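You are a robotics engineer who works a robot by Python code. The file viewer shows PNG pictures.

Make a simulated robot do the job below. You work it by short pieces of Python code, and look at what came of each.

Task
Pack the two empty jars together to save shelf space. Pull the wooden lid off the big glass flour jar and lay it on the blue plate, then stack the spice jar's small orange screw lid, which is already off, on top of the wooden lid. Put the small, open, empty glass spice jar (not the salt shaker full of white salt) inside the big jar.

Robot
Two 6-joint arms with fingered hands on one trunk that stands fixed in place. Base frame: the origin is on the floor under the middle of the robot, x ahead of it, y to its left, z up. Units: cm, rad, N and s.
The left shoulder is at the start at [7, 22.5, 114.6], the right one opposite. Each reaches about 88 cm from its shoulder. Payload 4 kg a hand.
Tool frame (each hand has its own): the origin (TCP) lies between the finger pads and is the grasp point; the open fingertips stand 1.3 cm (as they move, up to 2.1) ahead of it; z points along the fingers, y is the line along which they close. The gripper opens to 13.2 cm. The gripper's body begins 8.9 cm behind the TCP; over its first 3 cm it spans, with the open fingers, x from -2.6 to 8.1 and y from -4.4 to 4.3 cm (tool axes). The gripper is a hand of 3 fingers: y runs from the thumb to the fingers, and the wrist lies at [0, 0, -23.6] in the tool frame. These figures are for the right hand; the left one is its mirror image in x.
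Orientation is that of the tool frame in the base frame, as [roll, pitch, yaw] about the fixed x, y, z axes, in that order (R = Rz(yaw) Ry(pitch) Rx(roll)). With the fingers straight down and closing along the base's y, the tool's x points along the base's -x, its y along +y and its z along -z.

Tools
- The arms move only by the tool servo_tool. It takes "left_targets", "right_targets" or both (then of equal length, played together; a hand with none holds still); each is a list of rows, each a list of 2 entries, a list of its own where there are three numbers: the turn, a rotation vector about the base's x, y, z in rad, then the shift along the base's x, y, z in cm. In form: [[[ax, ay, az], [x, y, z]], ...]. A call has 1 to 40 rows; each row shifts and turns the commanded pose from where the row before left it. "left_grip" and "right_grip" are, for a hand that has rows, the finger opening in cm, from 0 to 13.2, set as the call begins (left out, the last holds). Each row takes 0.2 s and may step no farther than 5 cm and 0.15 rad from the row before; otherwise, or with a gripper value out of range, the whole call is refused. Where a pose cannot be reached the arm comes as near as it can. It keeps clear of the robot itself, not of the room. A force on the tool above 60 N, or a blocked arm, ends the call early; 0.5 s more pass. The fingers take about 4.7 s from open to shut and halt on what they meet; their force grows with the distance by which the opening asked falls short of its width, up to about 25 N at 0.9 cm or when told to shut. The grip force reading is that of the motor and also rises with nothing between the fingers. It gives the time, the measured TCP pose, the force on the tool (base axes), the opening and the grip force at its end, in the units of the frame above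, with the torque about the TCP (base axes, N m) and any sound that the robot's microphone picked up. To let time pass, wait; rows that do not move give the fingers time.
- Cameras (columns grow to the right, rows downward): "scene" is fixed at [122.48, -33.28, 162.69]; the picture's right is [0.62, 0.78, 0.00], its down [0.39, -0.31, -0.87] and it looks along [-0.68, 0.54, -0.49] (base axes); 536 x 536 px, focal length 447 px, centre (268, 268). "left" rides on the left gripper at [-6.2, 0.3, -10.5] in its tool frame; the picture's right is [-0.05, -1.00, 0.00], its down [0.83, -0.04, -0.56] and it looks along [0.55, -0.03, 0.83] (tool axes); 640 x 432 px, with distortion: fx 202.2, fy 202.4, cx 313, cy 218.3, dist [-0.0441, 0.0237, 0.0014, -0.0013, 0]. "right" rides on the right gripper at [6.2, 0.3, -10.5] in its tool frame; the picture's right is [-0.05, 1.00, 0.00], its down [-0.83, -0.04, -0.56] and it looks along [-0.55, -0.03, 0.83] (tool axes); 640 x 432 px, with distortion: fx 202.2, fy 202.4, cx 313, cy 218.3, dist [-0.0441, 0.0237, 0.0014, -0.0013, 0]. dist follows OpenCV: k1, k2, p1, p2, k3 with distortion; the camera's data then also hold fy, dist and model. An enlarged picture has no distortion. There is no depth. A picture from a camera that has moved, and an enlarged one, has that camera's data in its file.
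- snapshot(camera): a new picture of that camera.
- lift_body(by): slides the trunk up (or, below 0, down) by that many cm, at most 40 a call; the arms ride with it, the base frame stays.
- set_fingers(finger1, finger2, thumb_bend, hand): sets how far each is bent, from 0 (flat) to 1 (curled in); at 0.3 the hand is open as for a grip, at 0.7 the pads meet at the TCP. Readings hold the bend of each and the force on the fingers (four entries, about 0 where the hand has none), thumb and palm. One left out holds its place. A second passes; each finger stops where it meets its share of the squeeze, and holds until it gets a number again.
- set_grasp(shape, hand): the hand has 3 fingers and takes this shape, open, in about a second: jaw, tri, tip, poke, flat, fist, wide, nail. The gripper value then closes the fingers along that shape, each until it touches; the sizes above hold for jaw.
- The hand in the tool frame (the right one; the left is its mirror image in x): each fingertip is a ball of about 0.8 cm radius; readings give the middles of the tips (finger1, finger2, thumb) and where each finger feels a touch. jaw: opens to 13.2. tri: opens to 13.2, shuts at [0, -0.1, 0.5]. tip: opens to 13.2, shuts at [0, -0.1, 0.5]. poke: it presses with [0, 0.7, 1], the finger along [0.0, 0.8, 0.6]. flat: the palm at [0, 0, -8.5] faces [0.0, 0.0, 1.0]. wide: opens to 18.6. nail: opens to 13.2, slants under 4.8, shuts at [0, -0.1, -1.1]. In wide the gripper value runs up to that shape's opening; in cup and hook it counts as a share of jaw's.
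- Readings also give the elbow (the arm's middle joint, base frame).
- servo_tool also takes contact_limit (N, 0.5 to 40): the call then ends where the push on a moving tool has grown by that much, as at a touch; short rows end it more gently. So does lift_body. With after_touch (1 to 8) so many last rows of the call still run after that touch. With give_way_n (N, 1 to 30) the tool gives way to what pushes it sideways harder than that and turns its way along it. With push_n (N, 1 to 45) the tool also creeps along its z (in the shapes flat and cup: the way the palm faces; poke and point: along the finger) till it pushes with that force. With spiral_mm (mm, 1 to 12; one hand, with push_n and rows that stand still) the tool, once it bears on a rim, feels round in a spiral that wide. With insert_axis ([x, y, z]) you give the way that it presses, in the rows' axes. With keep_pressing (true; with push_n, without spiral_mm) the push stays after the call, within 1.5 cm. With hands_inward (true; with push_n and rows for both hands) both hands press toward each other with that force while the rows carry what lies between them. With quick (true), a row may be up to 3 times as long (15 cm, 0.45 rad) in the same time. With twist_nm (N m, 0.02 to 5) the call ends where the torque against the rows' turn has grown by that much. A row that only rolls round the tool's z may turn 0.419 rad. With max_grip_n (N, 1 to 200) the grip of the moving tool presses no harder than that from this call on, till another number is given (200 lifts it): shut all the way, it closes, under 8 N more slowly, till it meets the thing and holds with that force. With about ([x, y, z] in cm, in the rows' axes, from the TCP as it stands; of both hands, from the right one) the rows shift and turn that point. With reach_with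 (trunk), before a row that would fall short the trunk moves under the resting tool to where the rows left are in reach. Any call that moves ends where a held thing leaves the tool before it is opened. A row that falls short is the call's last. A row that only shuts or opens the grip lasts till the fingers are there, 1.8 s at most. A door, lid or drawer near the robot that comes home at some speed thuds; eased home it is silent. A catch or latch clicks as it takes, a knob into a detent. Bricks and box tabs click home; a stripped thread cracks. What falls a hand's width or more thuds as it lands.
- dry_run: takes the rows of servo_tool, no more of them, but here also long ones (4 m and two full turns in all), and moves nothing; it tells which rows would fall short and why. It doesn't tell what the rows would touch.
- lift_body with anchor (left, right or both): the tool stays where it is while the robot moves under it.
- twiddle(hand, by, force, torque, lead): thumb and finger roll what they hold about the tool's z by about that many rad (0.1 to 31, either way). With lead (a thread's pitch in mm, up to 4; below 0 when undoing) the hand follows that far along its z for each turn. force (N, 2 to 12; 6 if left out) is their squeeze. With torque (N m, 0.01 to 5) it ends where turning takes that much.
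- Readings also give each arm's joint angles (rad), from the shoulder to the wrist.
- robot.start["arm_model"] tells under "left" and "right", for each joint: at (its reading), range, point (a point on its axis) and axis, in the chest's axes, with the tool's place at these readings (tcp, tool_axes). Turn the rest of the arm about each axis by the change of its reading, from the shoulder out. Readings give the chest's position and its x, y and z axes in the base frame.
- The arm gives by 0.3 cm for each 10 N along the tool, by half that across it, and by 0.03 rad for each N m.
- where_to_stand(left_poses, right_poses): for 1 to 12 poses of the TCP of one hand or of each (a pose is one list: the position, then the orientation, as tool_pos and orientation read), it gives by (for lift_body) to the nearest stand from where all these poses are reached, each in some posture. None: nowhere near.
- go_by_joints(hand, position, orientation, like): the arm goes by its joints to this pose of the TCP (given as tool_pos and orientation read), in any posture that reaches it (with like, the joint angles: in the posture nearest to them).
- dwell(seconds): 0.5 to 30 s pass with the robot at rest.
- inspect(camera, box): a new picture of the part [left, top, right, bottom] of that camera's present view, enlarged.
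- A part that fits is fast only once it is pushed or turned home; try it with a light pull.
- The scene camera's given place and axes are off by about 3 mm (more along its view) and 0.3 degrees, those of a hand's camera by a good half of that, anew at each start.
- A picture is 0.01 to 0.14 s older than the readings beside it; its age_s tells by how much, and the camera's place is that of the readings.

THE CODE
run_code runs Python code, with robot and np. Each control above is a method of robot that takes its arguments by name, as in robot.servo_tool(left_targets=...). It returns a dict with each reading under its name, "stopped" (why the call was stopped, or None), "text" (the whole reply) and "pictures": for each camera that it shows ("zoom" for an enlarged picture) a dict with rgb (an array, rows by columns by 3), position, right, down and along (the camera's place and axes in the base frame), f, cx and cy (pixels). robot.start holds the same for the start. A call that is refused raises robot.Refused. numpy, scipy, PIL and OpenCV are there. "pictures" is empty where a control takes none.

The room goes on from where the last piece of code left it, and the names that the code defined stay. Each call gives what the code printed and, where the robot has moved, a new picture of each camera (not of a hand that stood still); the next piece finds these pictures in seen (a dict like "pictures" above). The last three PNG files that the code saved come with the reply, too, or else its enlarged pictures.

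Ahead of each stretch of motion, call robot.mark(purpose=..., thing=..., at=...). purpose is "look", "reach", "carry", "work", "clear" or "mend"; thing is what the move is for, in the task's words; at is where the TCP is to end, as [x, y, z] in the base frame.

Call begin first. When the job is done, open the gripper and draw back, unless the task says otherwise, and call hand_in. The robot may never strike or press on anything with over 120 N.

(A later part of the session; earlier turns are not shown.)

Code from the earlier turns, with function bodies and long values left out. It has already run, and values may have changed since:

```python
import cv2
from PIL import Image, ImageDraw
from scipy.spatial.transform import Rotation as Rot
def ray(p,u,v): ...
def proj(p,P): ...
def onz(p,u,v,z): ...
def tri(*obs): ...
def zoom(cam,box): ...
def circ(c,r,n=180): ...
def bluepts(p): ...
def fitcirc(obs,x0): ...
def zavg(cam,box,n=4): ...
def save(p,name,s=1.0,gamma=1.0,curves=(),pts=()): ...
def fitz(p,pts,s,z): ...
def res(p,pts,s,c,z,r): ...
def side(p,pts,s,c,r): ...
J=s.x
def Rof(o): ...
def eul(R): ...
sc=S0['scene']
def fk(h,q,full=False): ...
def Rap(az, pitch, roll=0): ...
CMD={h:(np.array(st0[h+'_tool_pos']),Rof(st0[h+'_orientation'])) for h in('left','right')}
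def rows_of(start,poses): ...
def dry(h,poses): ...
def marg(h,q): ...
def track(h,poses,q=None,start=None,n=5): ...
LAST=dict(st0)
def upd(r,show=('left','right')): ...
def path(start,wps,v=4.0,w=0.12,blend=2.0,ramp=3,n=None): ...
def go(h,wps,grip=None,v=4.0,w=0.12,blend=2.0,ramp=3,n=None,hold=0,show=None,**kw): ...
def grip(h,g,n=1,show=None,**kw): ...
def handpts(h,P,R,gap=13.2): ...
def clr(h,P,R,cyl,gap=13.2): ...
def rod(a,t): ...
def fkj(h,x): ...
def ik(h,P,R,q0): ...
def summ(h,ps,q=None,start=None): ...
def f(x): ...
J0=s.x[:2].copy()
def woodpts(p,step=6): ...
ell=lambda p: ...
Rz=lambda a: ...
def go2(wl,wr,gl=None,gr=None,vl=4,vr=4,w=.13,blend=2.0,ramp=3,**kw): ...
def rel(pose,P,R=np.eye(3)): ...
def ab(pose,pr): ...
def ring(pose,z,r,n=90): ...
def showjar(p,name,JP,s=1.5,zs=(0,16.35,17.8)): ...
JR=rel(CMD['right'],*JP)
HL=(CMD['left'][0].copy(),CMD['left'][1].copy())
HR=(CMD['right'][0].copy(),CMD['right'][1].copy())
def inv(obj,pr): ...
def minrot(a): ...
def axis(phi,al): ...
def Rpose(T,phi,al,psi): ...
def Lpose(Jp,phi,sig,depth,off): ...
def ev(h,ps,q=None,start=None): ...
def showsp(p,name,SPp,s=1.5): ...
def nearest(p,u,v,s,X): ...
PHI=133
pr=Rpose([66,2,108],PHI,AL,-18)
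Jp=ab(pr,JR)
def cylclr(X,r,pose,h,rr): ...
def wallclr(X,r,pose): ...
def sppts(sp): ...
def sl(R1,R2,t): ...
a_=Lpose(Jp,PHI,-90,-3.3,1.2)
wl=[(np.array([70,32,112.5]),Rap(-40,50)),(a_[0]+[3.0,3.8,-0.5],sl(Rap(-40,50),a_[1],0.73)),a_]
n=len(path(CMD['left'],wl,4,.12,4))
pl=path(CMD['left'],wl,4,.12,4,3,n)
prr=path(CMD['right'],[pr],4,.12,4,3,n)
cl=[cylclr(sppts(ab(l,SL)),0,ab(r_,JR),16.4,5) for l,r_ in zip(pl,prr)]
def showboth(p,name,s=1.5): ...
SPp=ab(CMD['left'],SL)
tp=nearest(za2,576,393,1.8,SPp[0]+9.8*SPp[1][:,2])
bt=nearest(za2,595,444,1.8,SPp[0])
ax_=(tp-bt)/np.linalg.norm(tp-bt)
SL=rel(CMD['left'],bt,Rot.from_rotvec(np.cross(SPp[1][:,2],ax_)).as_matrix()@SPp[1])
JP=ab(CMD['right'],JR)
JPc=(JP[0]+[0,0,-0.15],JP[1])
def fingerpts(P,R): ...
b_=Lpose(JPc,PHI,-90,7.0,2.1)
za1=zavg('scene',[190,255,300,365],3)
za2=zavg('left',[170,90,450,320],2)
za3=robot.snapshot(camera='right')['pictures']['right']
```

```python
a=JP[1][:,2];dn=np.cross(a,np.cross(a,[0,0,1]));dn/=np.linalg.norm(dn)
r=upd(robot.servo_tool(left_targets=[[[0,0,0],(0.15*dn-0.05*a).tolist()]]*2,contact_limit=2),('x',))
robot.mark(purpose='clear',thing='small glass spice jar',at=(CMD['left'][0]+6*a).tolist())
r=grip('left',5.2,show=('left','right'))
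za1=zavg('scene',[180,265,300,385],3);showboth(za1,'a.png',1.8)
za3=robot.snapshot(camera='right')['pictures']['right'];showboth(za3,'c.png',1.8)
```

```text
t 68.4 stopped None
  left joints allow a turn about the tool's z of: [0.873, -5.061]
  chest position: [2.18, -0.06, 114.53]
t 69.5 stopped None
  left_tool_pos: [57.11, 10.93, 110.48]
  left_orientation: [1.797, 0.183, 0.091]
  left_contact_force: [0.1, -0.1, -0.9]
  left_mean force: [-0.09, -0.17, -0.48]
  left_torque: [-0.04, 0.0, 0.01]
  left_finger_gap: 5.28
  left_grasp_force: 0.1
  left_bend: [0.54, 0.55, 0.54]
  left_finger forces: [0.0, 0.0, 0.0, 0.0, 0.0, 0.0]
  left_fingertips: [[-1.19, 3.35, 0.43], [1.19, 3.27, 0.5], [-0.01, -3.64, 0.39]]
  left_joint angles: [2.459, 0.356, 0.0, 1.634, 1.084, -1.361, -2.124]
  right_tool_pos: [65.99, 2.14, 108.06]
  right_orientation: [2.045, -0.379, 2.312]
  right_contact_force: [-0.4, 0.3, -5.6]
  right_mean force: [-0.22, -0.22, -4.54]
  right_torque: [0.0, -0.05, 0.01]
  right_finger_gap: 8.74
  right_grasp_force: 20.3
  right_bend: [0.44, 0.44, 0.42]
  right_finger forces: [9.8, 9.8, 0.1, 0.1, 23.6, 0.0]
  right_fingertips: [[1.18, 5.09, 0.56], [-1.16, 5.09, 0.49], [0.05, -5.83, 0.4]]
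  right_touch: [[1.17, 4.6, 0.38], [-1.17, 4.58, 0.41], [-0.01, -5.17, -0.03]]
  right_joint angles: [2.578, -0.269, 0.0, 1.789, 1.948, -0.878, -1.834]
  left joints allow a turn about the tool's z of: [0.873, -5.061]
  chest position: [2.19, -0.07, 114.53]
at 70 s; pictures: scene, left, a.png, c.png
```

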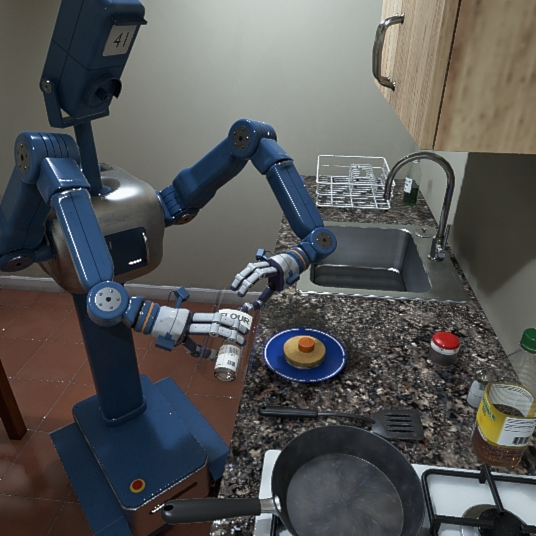

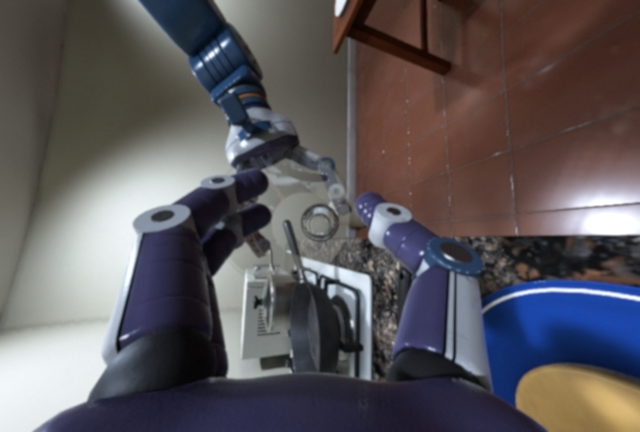

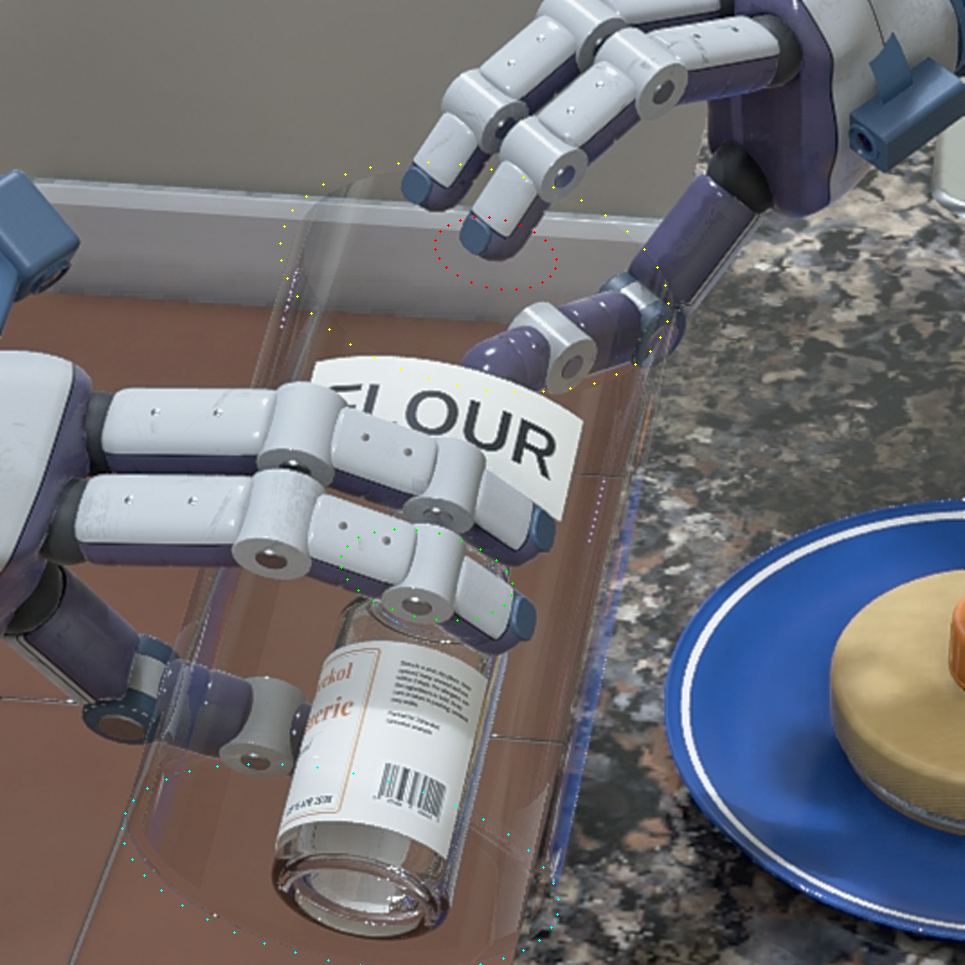

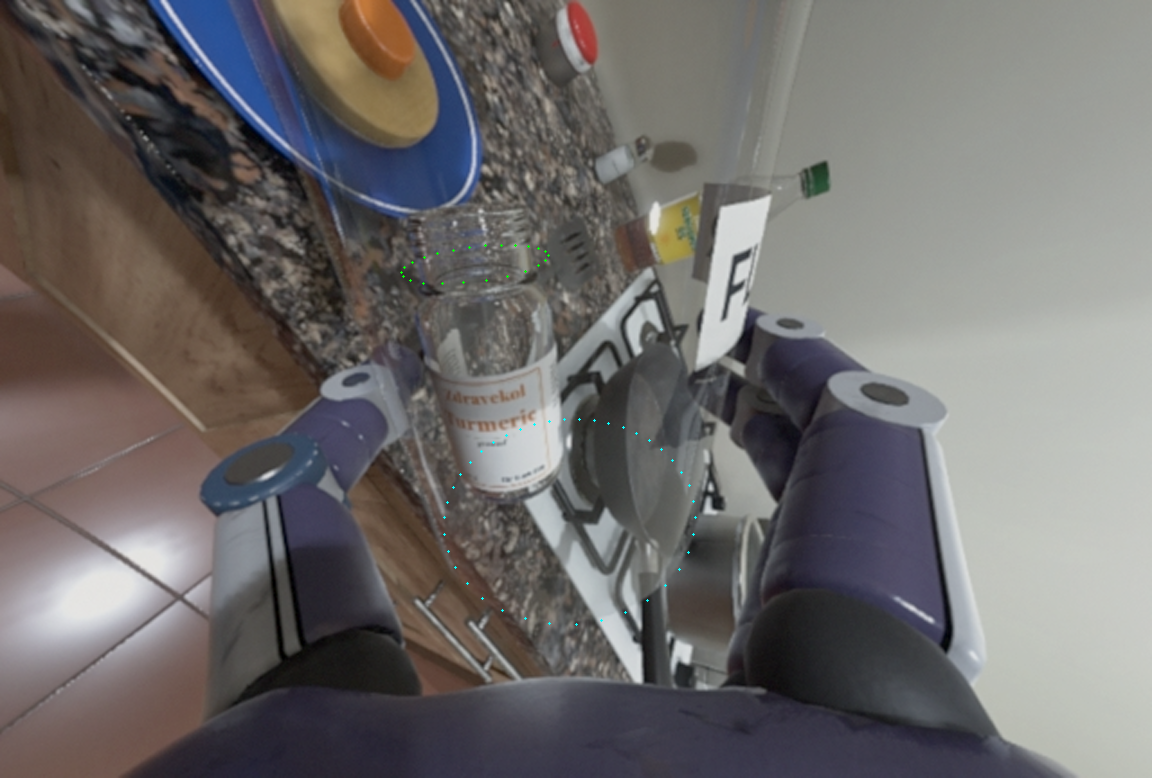

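```python
preL=(HL[0]-9.5*HL[1][:,2],HL[1])
wl=[(CMD['left'][0]+[-2.5,5.5,2.3],sl(CMD['left'][1],HL[1],0.15)),preL];wr=[HR]
n=max(len(path(CMD['left'],wl,3,.085,2)),len(path(CMD['right'],wr,3,.085,2)))
pl=path(CMD['left'],wl,3,.085,2,3,n);prr=path(CMD['right'],wr,3,.085,2,3,n)
cl=[min(cylclr(*handpts('left',*l,g),ab(r_,JR),16.4,5) for g in (min(13.2,5.3+0.56*(i+1)),)) for i,(l,r_) in enumerate(zip(pl,prr))]
print(n,np.round(cl,1),summ('left',pl),summ('right',prr))
print([round(float(wallclr(*handpts('left',*l,min(13.2,5.3+0.56*(i+1))),ab(r_,JR))),1) for i,(l,r_) in enumerate(zip(pl,prr))])
assert min(cl[2:])>1
robot.mark(purpose='carry',thing='big glass flour jar',at=HR[0].tolist())
r=go2(wl,wr,gl=13.2,vl=3,vr=3,w=.085)
JP=ab(CMD['right'],JR);print(JP)
showjar(zavg('scene',[190,260,310,380],2),'a.png',JP,zs=(0,16.3))
showjar(zavg('left',[190,70,440,290],2),'c.png',JP,zs=(0,16.3))
```

```text
22 [-0.1  0.7  2.1  3.5  3.9  3.6  3.2  2.8  2.5  2.3  2.4  2.5  2.8  3.1
  3.2  3.3  3.4  3.6  3.9  4.1  4.2  4.2] err 0.01 min|q5| 0.79 maxstep 0.11 marg [0.04 0.77 0.59 1.78 0.65 0.89] err 0.01 min|q5| 0.88 maxstep 0.06 marg [0.39 0.13 0.72 0.92 0.48 1.18]
[0.6, 1.4, 2.7, 3.9, 4.1, 3.7, 3.2, 2.9, 2.6, 2.4, 2.4, 2.5, 2.8, 3.1, 3.2, 3.3, 3.5, 3.7, 3.9, 4.1, 4.2, 4.2]
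t 75.0 stopped None
  left_tool_pos: [55.57, 18.53, 113.85]
  left_orientation: [-3.124, 1.028, 2.022]
  left_contact_force: [0.2, -0.8, 0.6]
  left_torque: [-0.01, -0.02, 0.01]
  left_finger_gap: 13.19
  left_grasp_force: 0.2
  left_bend: [0.3, 0.3, 0.3]
  left_finger forces: [0.0, 0.0, 0.0, 0.0, 0.1, 0.0]
  left_fingertips: [[-1.18, 7.4, 0.47], [1.22, 7.45, 0.52], [-0.01, -7.43, 0.37]]
  left_joint angles: [2.927, 0.616, 0.0, 1.901, 0.583, -0.796, -0.182]
  right_tool_pos: [58.78, 11.27, 102.7]
  right_orientation: [-2.332, -1.567, 0.727]
  right_contact_force: [-0.3, 0.5, -3.9]
  right_torque: [0.03, -0.08, 0.0]
  right_finger_gap: 8.69
  right_grasp_force: 20.9
  right_bend: [0.44, 0.44, 0.42]
  right_finger forces: [10.8, 11.2, 0.1, 0.0, 22.0, 0.0]
  right_fingertips: [[1.18, 5.09, 0.56], [-1.16, 5.09, 0.49], [0.05, -5.83, 0.4]]
  right_touch: [[1.18, 4.64, 0.39], [-1.27, 4.54, 0.41], [0.01, -5.26, -0.06]]
  right_joint angles: [2.117, -0.272, 0.0, 1.496, 1.873, -1.527, -0.97]
  left joints allow a turn about the tool's z of: [2.793, -3.142]
  right joints allow a turn about the tool's z of: [3.84, -2.094]
  chest position: [2.17, -0.05, 114.53]
(array([58.766, 11.04 , 97.15 ]), array([[ 0.458,  0.889, -0.003],
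       [-0.889,  0.458,  0.002],
       [ 0.003,  0.002,  1.   ]]))
at 75 s; pictures: scene, right, left, a.png, c.png
```

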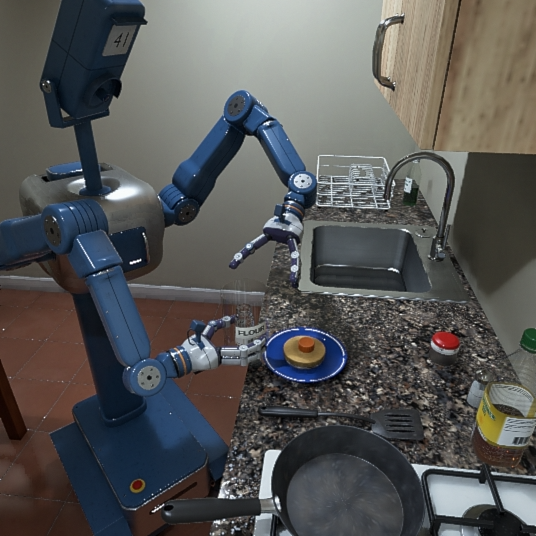

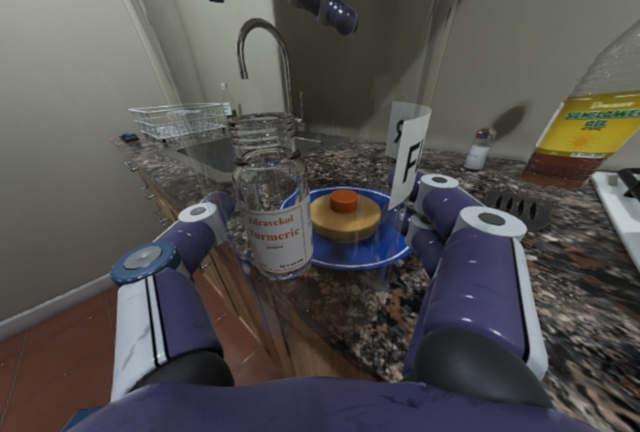

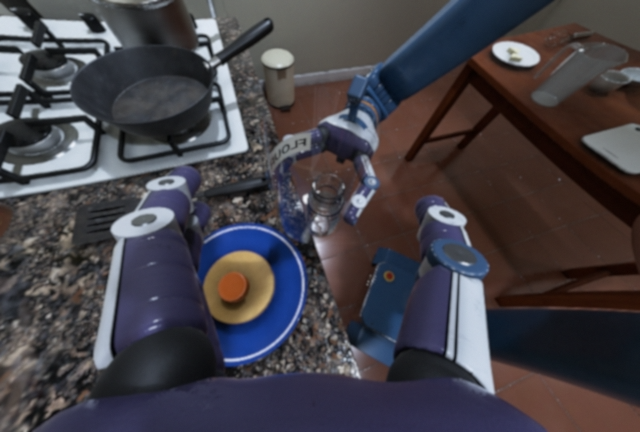

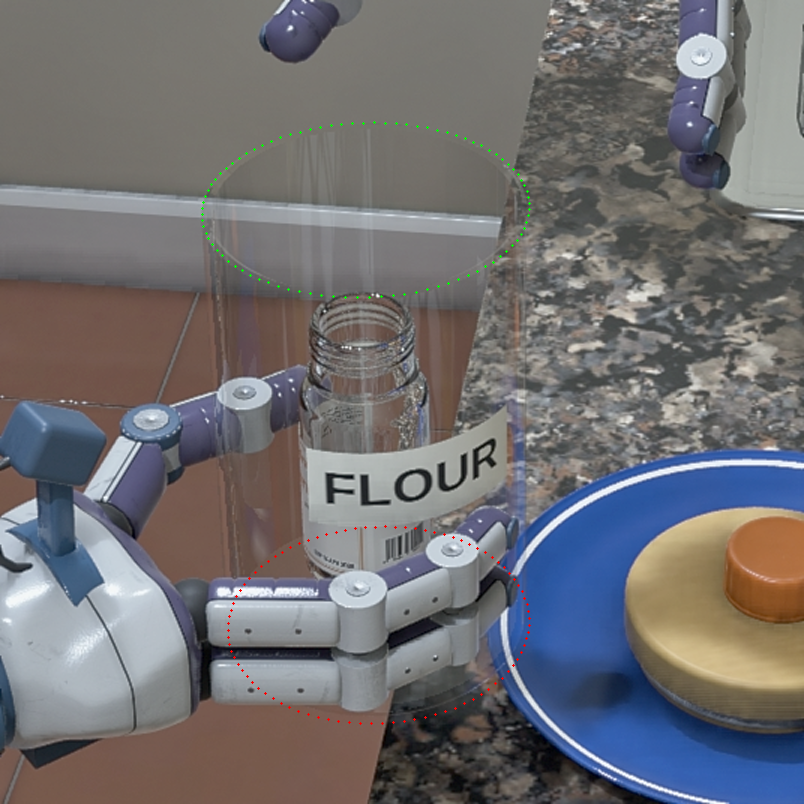

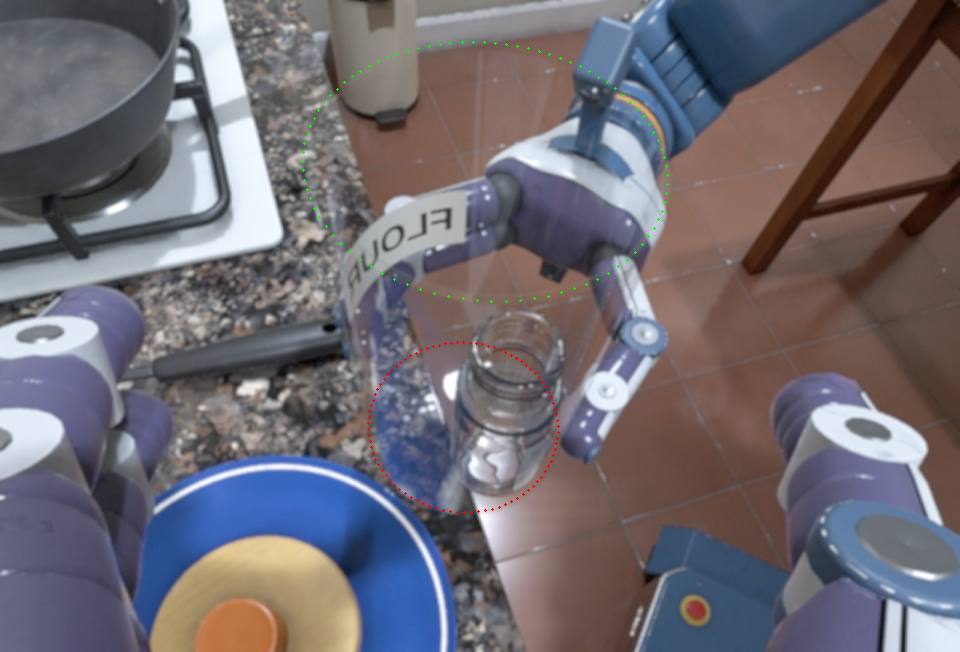

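```python
gL=np.array([58.8,11.05,109.15])
robot.mark(purpose='reach',thing='big glass flour jar',at=gL.tolist())
r=go('left',[(gL,HL[1])],v=2.5,ramp=2,show=('x',))
assert np.linalg.norm(CMD['left'][0]-gL)<0.5 and not r['stopped']
r=grip('left',8.0,max_grip_n=25,show=('left','right'))
JP=ab(CMD['right'],JR)
showjar(zavg('scene',[190,260,310,380],2),'a.png',JP,zs=(0,16.3))
```

```text
t 76.8 stopped None
  left joints allow a turn about the tool's z of: [2.443, -3.491]
  chest position: [2.18, -0.06, 114.53]
t 78.3 stopped None
  left_tool_pos: [58.54, 11.1, 109.18]
  left_orientation: [-3.133, 1.026, 2.017]
  left_contact_force: [-0.1, 0.4, 0.7]
  left_mean force: [0.2, 0.03, 0.13]
  left_torque: [-0.01, 0.05, 0.04]
  left_finger_gap: 9.02
  left_grasp_force: 24.9
  left_bend: [0.44, 0.43, 0.43]
  left_finger forces: [13.0, 13.3, 0.0, 0.1, 25.9, 0.0]
  left_fingertips: [[-1.16, 5.18, 0.51], [1.25, 5.21, 0.54], [0.07, -5.74, 0.52]]
  left_touch: [[-1.05, 4.76, 0.34], [1.13, 4.66, 0.6], [-0.05, -5.18, -0.23]]
  left_joint angles: [2.726, 0.284, 0.0, 1.904, 1.122, -0.812, -0.55]
  right_tool_pos: [58.79, 11.25, 102.69]
  right_orientation: [-2.467, -1.567, 0.86]
  right_contact_force: [0.9, 0.1, -5.5]
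  right_mean force: [-0.19, 0.0, -4.96]
  right_torque: [0.0, -0.04, 0.0]
  right_finger_gap: 8.69
  right_grasp_force: 20.8
  right_bend: [0.44, 0.44, 0.42]
  right_finger forces: [10.7, 11.1, 0.0, 0.0, 22.2, 0.0]
  right_fingertips: [[1.18, 5.09, 0.56], [-1.16, 5.09, 0.49], [0.05, -5.83, 0.4]]
  right_touch: [[1.14, 4.57, 0.4], [-1.19, 4.57, 0.48], [0.0, -5.21, -0.07]]
  right_joint angles: [2.115, -0.272, 0.0, 1.496, 1.871, -1.529, -0.972]
  left joints allow a turn about the tool's z of: [2.443, -3.491]
  chest position: [2.18, -0.06, 114.53]
at 78 s; pictures: scene, right, left, a.png
```

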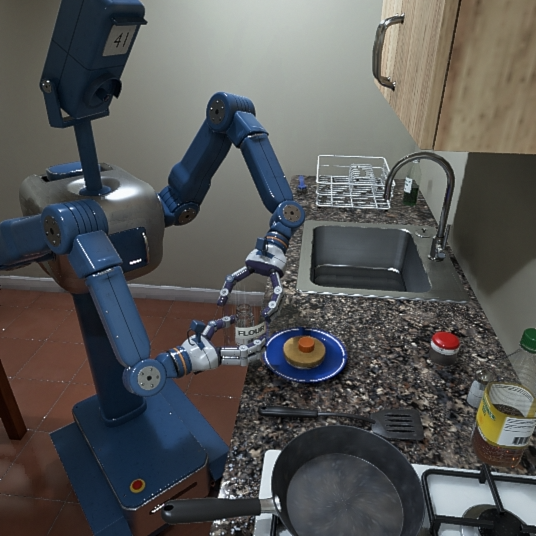

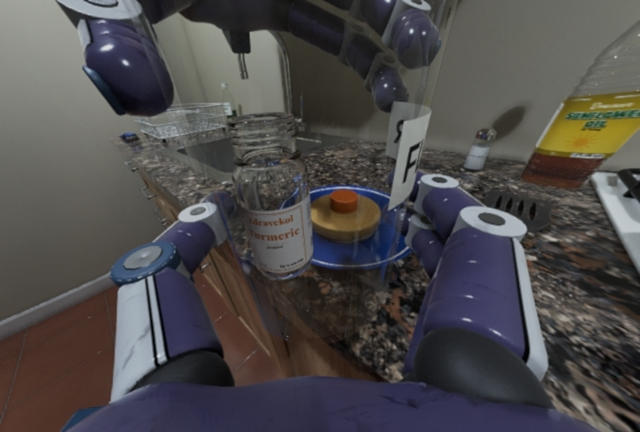

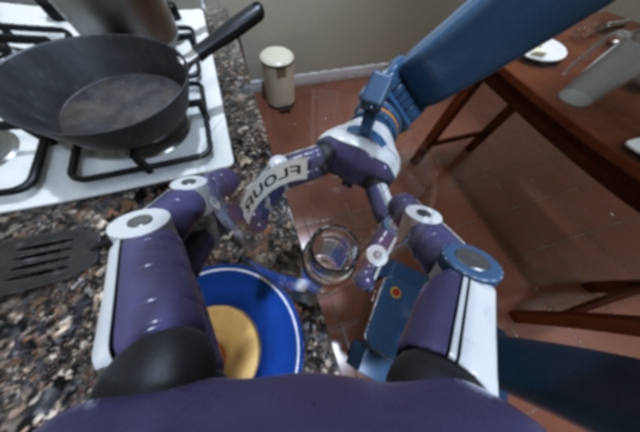

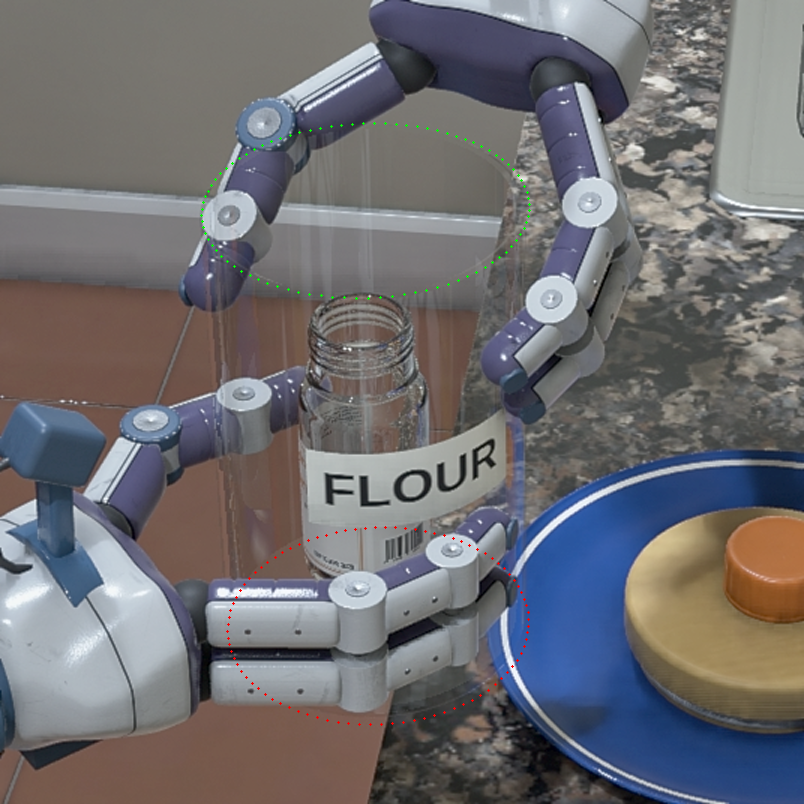

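```python
JL2=rel(CMD['left'],JP[0]+[-0.1,0,-0.05],JP[1])
robot.mark(purpose='clear',thing='big glass flour jar',at=[57,-8,106])
r=grip('right',13.2,show=('left',))
assert min(LAST['left_finger forces'][i] for i in (0,1,4))>8
GP=inv((np.array([J0[0],J0[1],91.0]),np.eye(3)),JL2);print(GP[0],eul(GP[1]))
wl=[(np.array([59.3,19,112.0]),Rz(6)@CMD['left'][1]),(np.array([69.5,50,111]),Rz(-17)@GP[1]),(GP[0]+[-0.3,-0.8,4.0],GP[1]),(GP[0]+[0,0,1.2],GP[1])]
wr=[(CMD['right'][0]+[-0.3,-9,0],CMD['right'][1]),(np.array([57,-8,106.]),CMD['right'][1])]
n=len(path(CMD['left'],wl,3.3,.1,2.5,4))
pl=path(CMD['left'],wl,3.3,.1,2.5,4,n);prr=path(CMD['right'],wr,3.3,.1,2.5,4,n)
print(n,summ('left',pl))
c1=[cylclr(*handpts('right',*r_),ab(l,JL2),16.4,5) for l,r_ in zip(pl,prr)];print(np.round(c1,1))
c2=[min(cylclr(ring(ab(l,JL2),0,5),0,(np.array(c),np.eye(3)),h,rr) for c,h,rr in(([63,25,91],5,5),([83.2,51.1,91],6.5,3.6))) for l in pl];print(np.round(c2,1))
assert min(c1)>0.3 and min(c2)>2
robot.mark(purpose='carry',thing='big glass flour jar',at=GP[0].tolist())
r=go2(wl,wr,vl=3.3,vr=3.3,w=.1,blend=2.5,ramp=4)
showjar(zavg('scene',[395,235,505,345],2),'a.png',ab(CMD['left'],JL2),zs=(0,16.3))
```

```text
t 79.5 stopped None
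  left_tool_pos: [58.64, 11.16, 109.1]
  left_orientation: [-3.137, 1.024, 2.018]
  left_contact_force: [0.2, -0.1, -0.2]
  left_mean force: [0.2, -0.07, 0.24]
  left_torque: [-0.03, -0.03, -0.01]
  left_finger_gap: 8.93
  left_grasp_force: 24.9
  left_bend: [0.44, 0.43, 0.42]
  left_finger forces: [12.9, 13.4, 0.0, 0.1, 26.3, 0.1]
  left_fingertips: [[-1.16, 5.18, 0.51], [1.25, 5.21, 0.54], [0.08, -5.68, 0.4]]
  left_touch: [[-1.06, 4.7, 0.46], [1.07, 4.68, 0.57], [0.0, -5.2, -0.2]]
  left_joint angles: [2.724, 0.283, 0.0, 1.906, 1.127, -0.81, -0.555]
  right joints allow a turn about the tool's z of: [3.84, -2.094]
  chest position: [2.18, -0.05, 114.53]
[ 75.03   63.615 103.091] [-3.13   1.022  3.117]
22 err 0.01 min|q5| 0.54 maxstep 0.14 marg [0.1  0.7  0.6  1.75 1.21 2.46]
[ 1.   1.5  2.1  4.1  7.2 10.7 14.5 18.4 22.5 26.6 30.8 34.9 39.1 43.3
 47.4 51.5 55.6 59.6 62.8 64.6 65.6 65.9]
[4.3 3.4 2.6 3.1 3.7 3.8 3.7 3.6 3.5 3.5 5.2 7.9 8.  6.1 4.7 3.7 3.7 4.3
 5.3 5.9 6.2 6.4]
t 85.1 stopped None
  left_tool_pos: [75.12, 63.44, 104.48]
  left_orientation: [-3.125, 1.022, 3.117]
  left_contact_force: [-1.2, -0.2, -5.3]
  left_torque: [0.01, 0.01, -0.03]
  left_finger_gap: 8.92
  left_grasp_force: 25.2
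  left_bend: [0.44, 0.43, 0.42]
  left_finger forces: [13.1, 13.3, 0.1, 0.0, 26.6, 0.0]
  left_fingertips: [[-1.16, 5.18, 0.51], [1.25, 5.21, 0.54], [0.08, -5.68, 0.4]]
  left_touch: [[-1.14, 4.67, 0.46], [1.11, 4.68, 0.58], [-0.03, -5.28, -0.28]]
  left_joint angles: [2.138, 0.805, 0.0, 0.723, 0.641, -0.635, 0.26]
  right_tool_pos: [56.96, -7.93, 106.06]
  right_orientation: [-1.866, -1.565, 0.263]
  right_contact_force: [0.1, 1.3, -0.1]
  right_torque: [0.02, 0.01, 0.03]
  right_finger_gap: 13.0
  right_grasp_force: 0.1
  right_bend: [0.3, 0.3, 0.31]
  right_finger forces: [0.1, 0.0, 0.1, 0.0, 0.0, 0.1]
  right_fingertips: [[1.19, 7.42, 0.52], [-1.24, 7.48, 0.52], [-0.01, -7.53, 0.47]]
  right_joint angles: [2.232, 0.272, 0.0, 1.616, 1.326, -1.539, -0.969]
  left joints allow a turn about the tool's z of: [3.316, -2.618]
  right joints allow a turn about the tool's z of: [3.84, -2.094]
  chest position: [2.32, -0.0, 114.61]
at 85 s; pictures: scene, right, left, a.png
```

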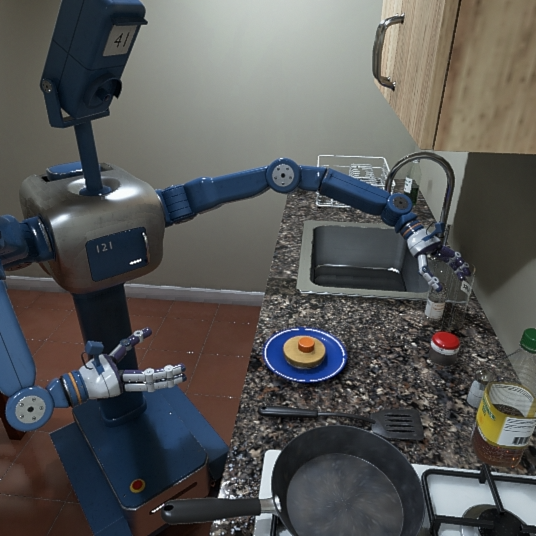

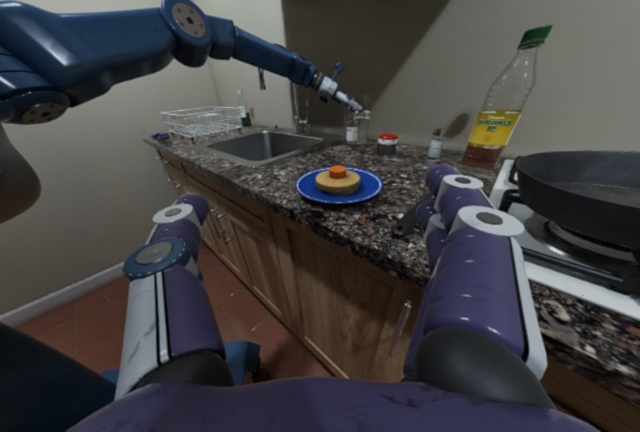

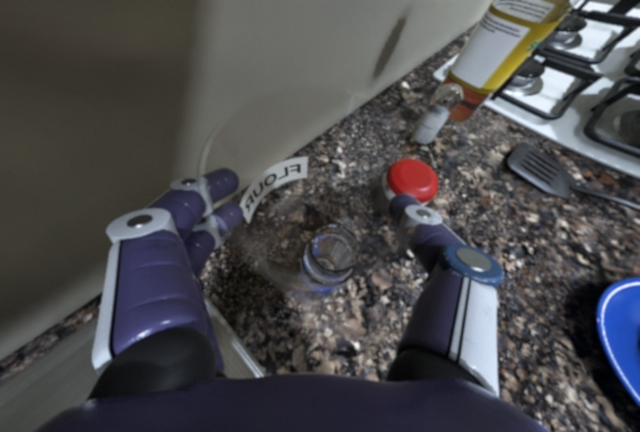

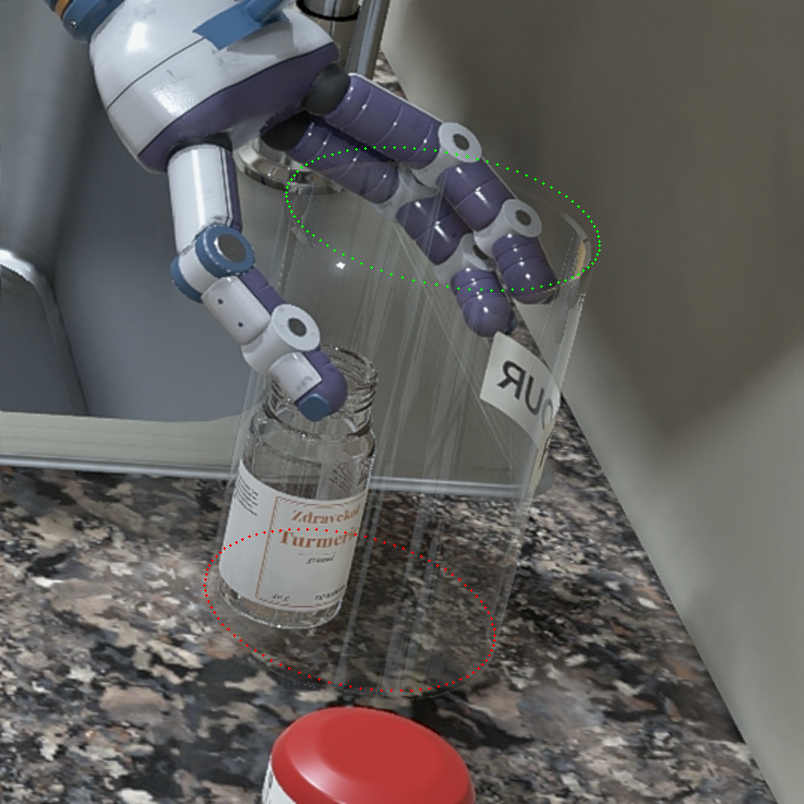

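```python
r=go('left',[(CMD['left'][0]+[0,0.05,-2.1],CMD['left'][1])],v=0.22,ramp=0.5,contact_limit=5)
showjar(zavg('scene',[395,235,505,345],2),'a.png',ab(CMD['left'],JL2),zs=(0,16.3))
```

```text
t 87.5 stopped stopped in row 10 (left hand): the force on the tool changed by as much as was asked; the commanded pose now lies on the row's line, as far along as the tool got
  left_tool_pos: [74.96, 63.51, 103.38]
  left_orientation: [-3.129, 1.023, 3.113]
  left_contact_force: [-0.1, 0.9, -2.4]
  left_torque: [0.12, -0.03, 0.04]
  left_finger_gap: 8.92
  left_grasp_force: 24.8
  left_bend: [0.44, 0.43, 0.42]
  left_finger forces: [13.3, 13.4, 0.1, 0.0, 26.5, 0.1]
  left_fingertips: [[-1.16, 5.18, 0.51], [1.25, 5.21, 0.54], [0.08, -5.68, 0.4]]
  left_touch: [[-1.05, 4.83, 0.42], [1.07, 4.74, 0.52], [-0.02, -5.22, -0.14]]
  left_joint angles: [2.119, 0.808, 0.0, 0.73, 0.679, -0.627, 0.223]
  left joints allow a turn about the tool's z of: [3.316, -2.618]
  chest position: [2.35, 0.13, 114.54]
  stopped in row 10 (left hand): the force on the tool changed by as much as was asked; the commanded pose now lies on the row's line, as far along as the tool got
at 88 s; pictures: scene, right, left, a.png
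```

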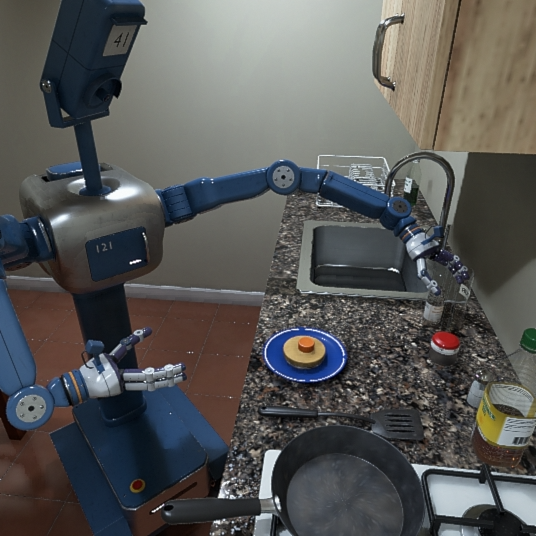

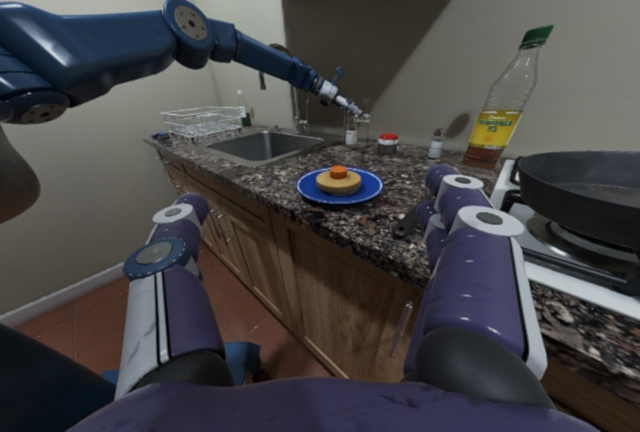

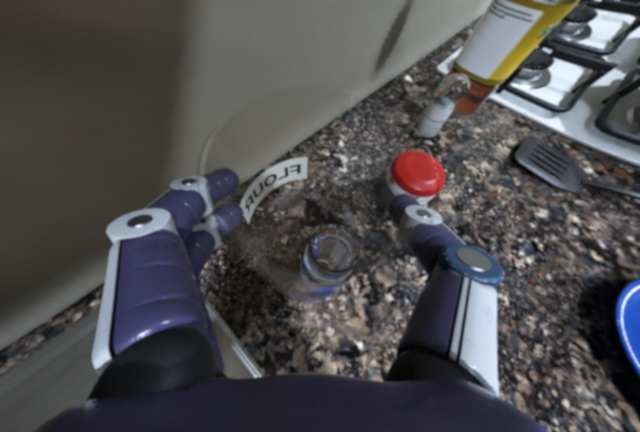

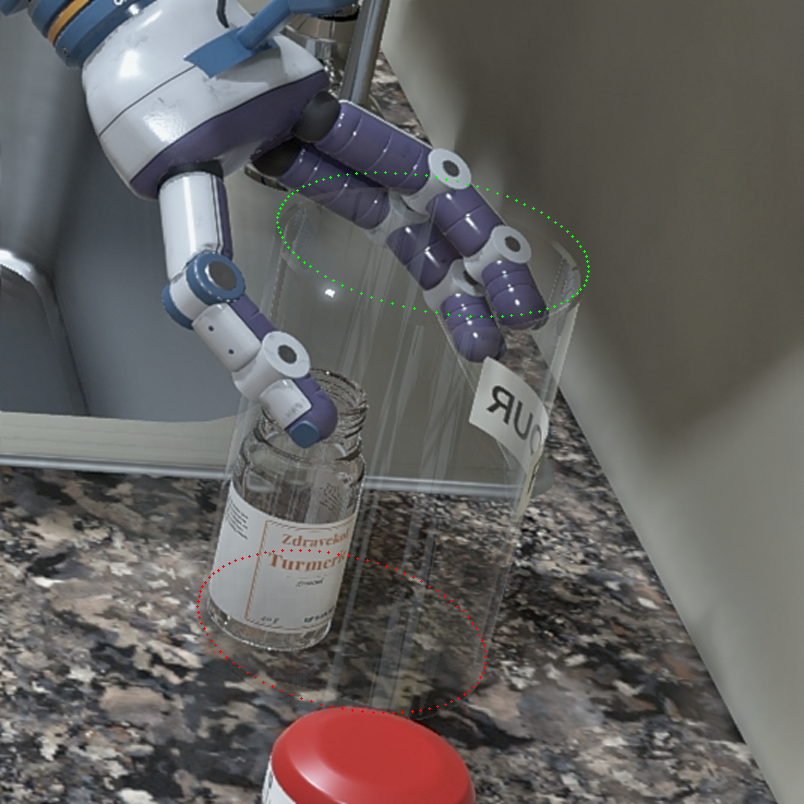

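```python
r=upd(robot.servo_tool(left_targets=[[[0.008,0,0],[0,-0.08,-0.1]]]*2+[[[0,0,0],[0,0,0]]],contact_limit=8),('left',))
P0,R0=CMD['left'][0].copy(),CMD['left'][1].copy()
end=np.array([62.5,56,112.5])
robot.mark(purpose='clear',thing='big glass flour jar',at=end.tolist())
r=grip('left',13.2,show=('x',))
wps=[(P0-9.5*R0[:,2],R0),(end,Rap(-2,43))]
ps=path(CMD['left'],wps,v=3,blend=1.5);cl=[clr('left',p,r_,(J0[0],J0[1],91,107.4,5)) for p,r_ in ps];print(np.round(cl,1),summ('left',ps))
assert min(cl)>0.1
r=go('left',wps,v=3,blend=1.5)
showjar(zavg('scene',[395,235,505,345],2),'a.png',(np.array([J[0],J[1],91]),np.eye(3)),zs=(0,16.3))
save(zavg('scene',[255,300,365,410],2),'b.png',1.5,0.8)
now=robot.snapshot(camera='scene')['pictures']['scene']
Image.fromarray(cv2.resize(np.hstack([sc['rgb'][140:,150:],now['rgb'][140:,150:]]),None,fx=1.8,fy=1.8,interpolation=cv2.INTER_CUBIC)).save('c.png')
```

```text
t 88.6 stopped None
  left_tool_pos: [74.99, 63.4, 103.24]
  left_orientation: [3.141, 1.02, 3.102]
  left_contact_force: [0.9, 0.8, 2.8]
  left_torque: [-0.08, 0.01, 0.02]
  left_finger_gap: 8.92
  left_grasp_force: 24.9
  left_bend: [0.44, 0.43, 0.42]
  left_finger forces: [14.0, 13.9, 0.0, 0.1, 26.4, 0.0]
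  left_fingertips: [[-1.16, 5.18, 0.51], [1.25, 5.21, 0.54], [0.08, -5.68, 0.4]]
  left_touch: [[-1.17, 4.71, 0.46], [1.17, 4.64, 0.65], [-0.01, -5.23, -0.28]]
  left_joint angles: [2.131, 0.808, 0.0, 0.75, 0.674, -0.606, 0.215]
  left joints allow a turn about the tool's z of: [3.142, -2.618]
  chest position: [2.31, 0.11, 114.55]
t 92.0 stopped None
  left joints allow a turn about the tool's z of: [3.142, -2.618]
  chest position: [2.32, 0.1, 114.54]
[0.7 1.1 1.5 2.5 3.7 4.1 4.9 6.  6.7 7. ] err 0.01 min|q5| 0.48 maxstep 0.34 marg [-0.09  1.23  0.78  1.92  1.3   1.62]
t 94.4 stopped None
  left_tool_pos: [63.06, 56.15, 112.18]
  left_orientation: [-3.138, 0.797, 3.102]
  left_contact_force: [0.0, 0.4, 0.1]
  left_torque: [0.0, -0.02, 0.0]
  left_finger_gap: 13.17
  left_grasp_force: 0.0
  left_bend: [0.3, 0.3, 0.3]
  left_finger forces: [0.0, 0.0, 0.0, 0.1, 0.0, 0.0]
  left_fingertips: [[-1.19, 7.42, 0.56], [1.22, 7.39, 0.54], [0.04, -7.5, 0.38]]
  left_joint angles: [2.991, 1.035, 0.0, 1.421, -0.82, -0.7, 1.3]
  left hand out of reach, approached as far as the arm can: row 10 (row 10: the arm is stretched; short by 0.4 cm and 0.0 rad)
  left joints allow a turn about the tool's z of: [4.189, -1.745]
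  chest position: [2.14, 0.07, 114.45]
at 94 s; pictures: scene, left, a.png, b.png, c.png
```

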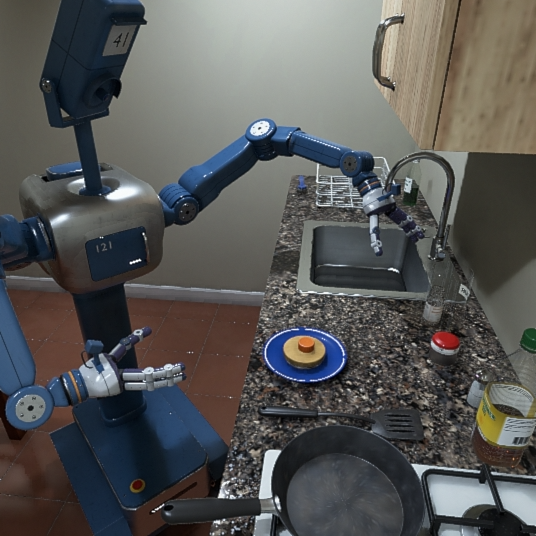

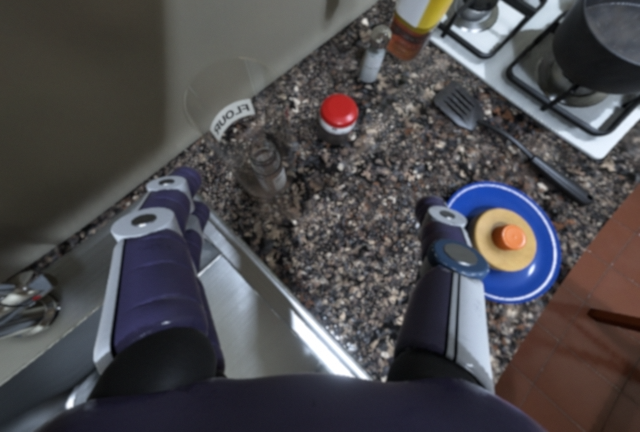

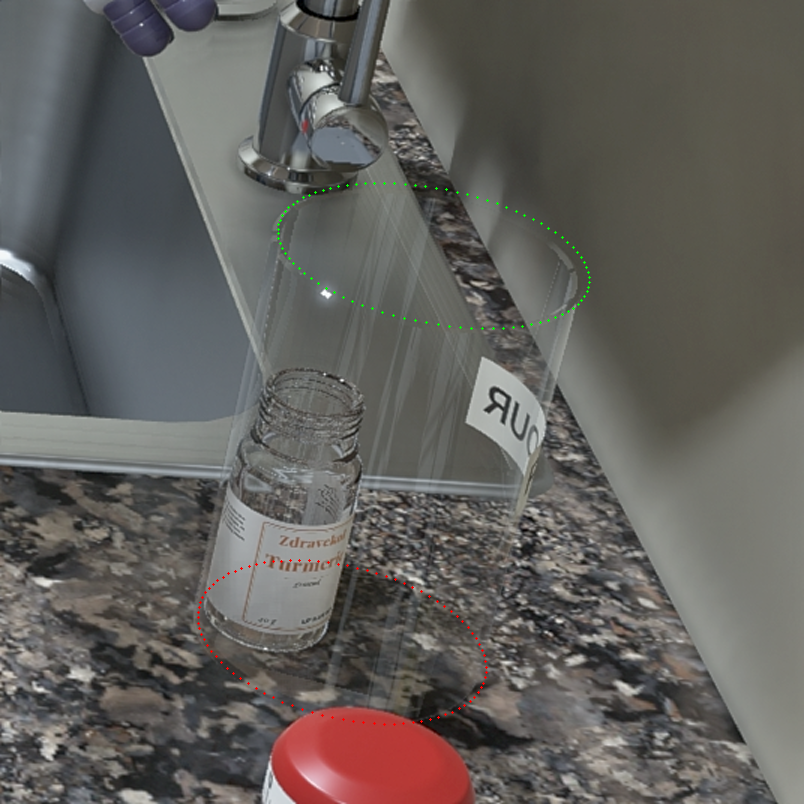

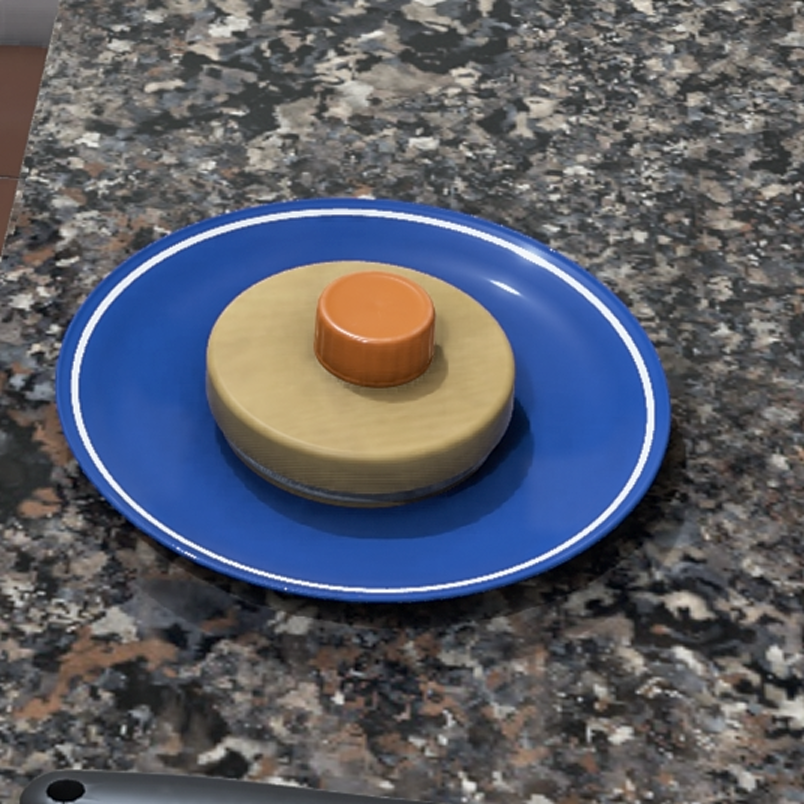

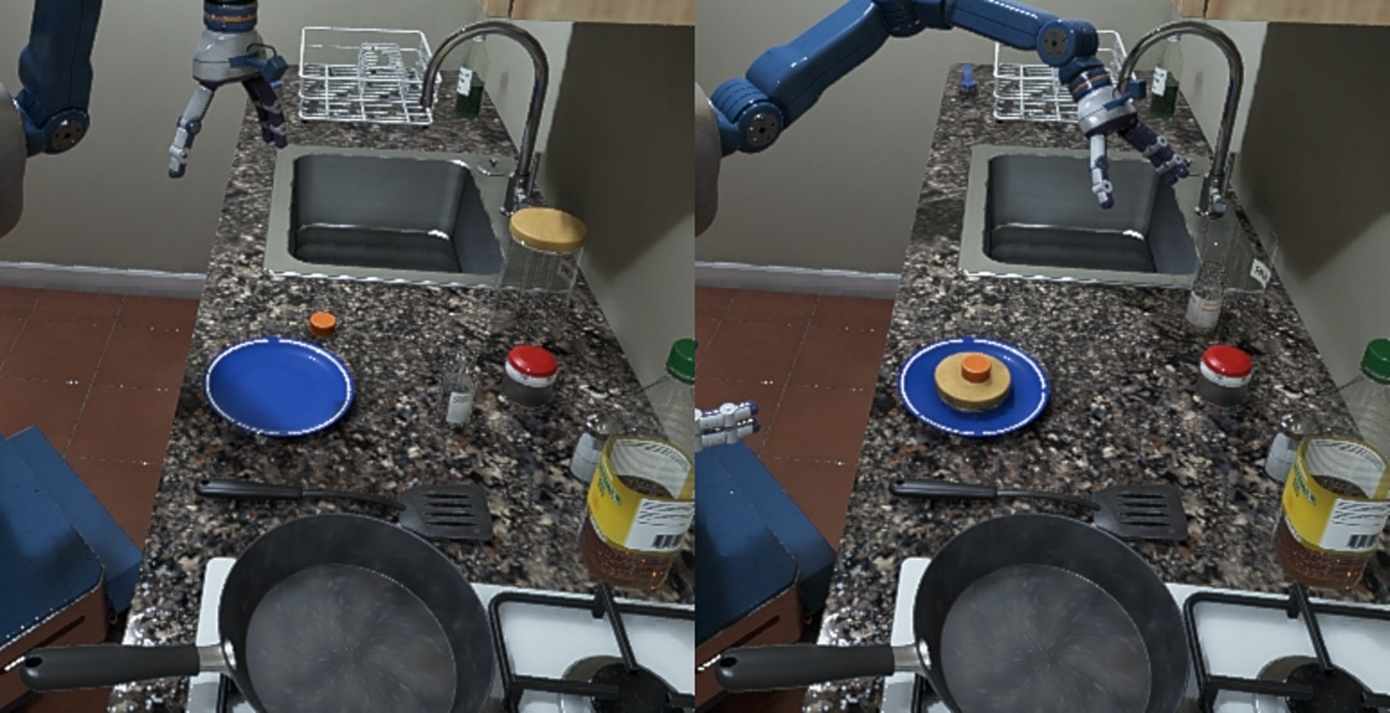

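Request:
hand_in()

```text
Handed in.
```

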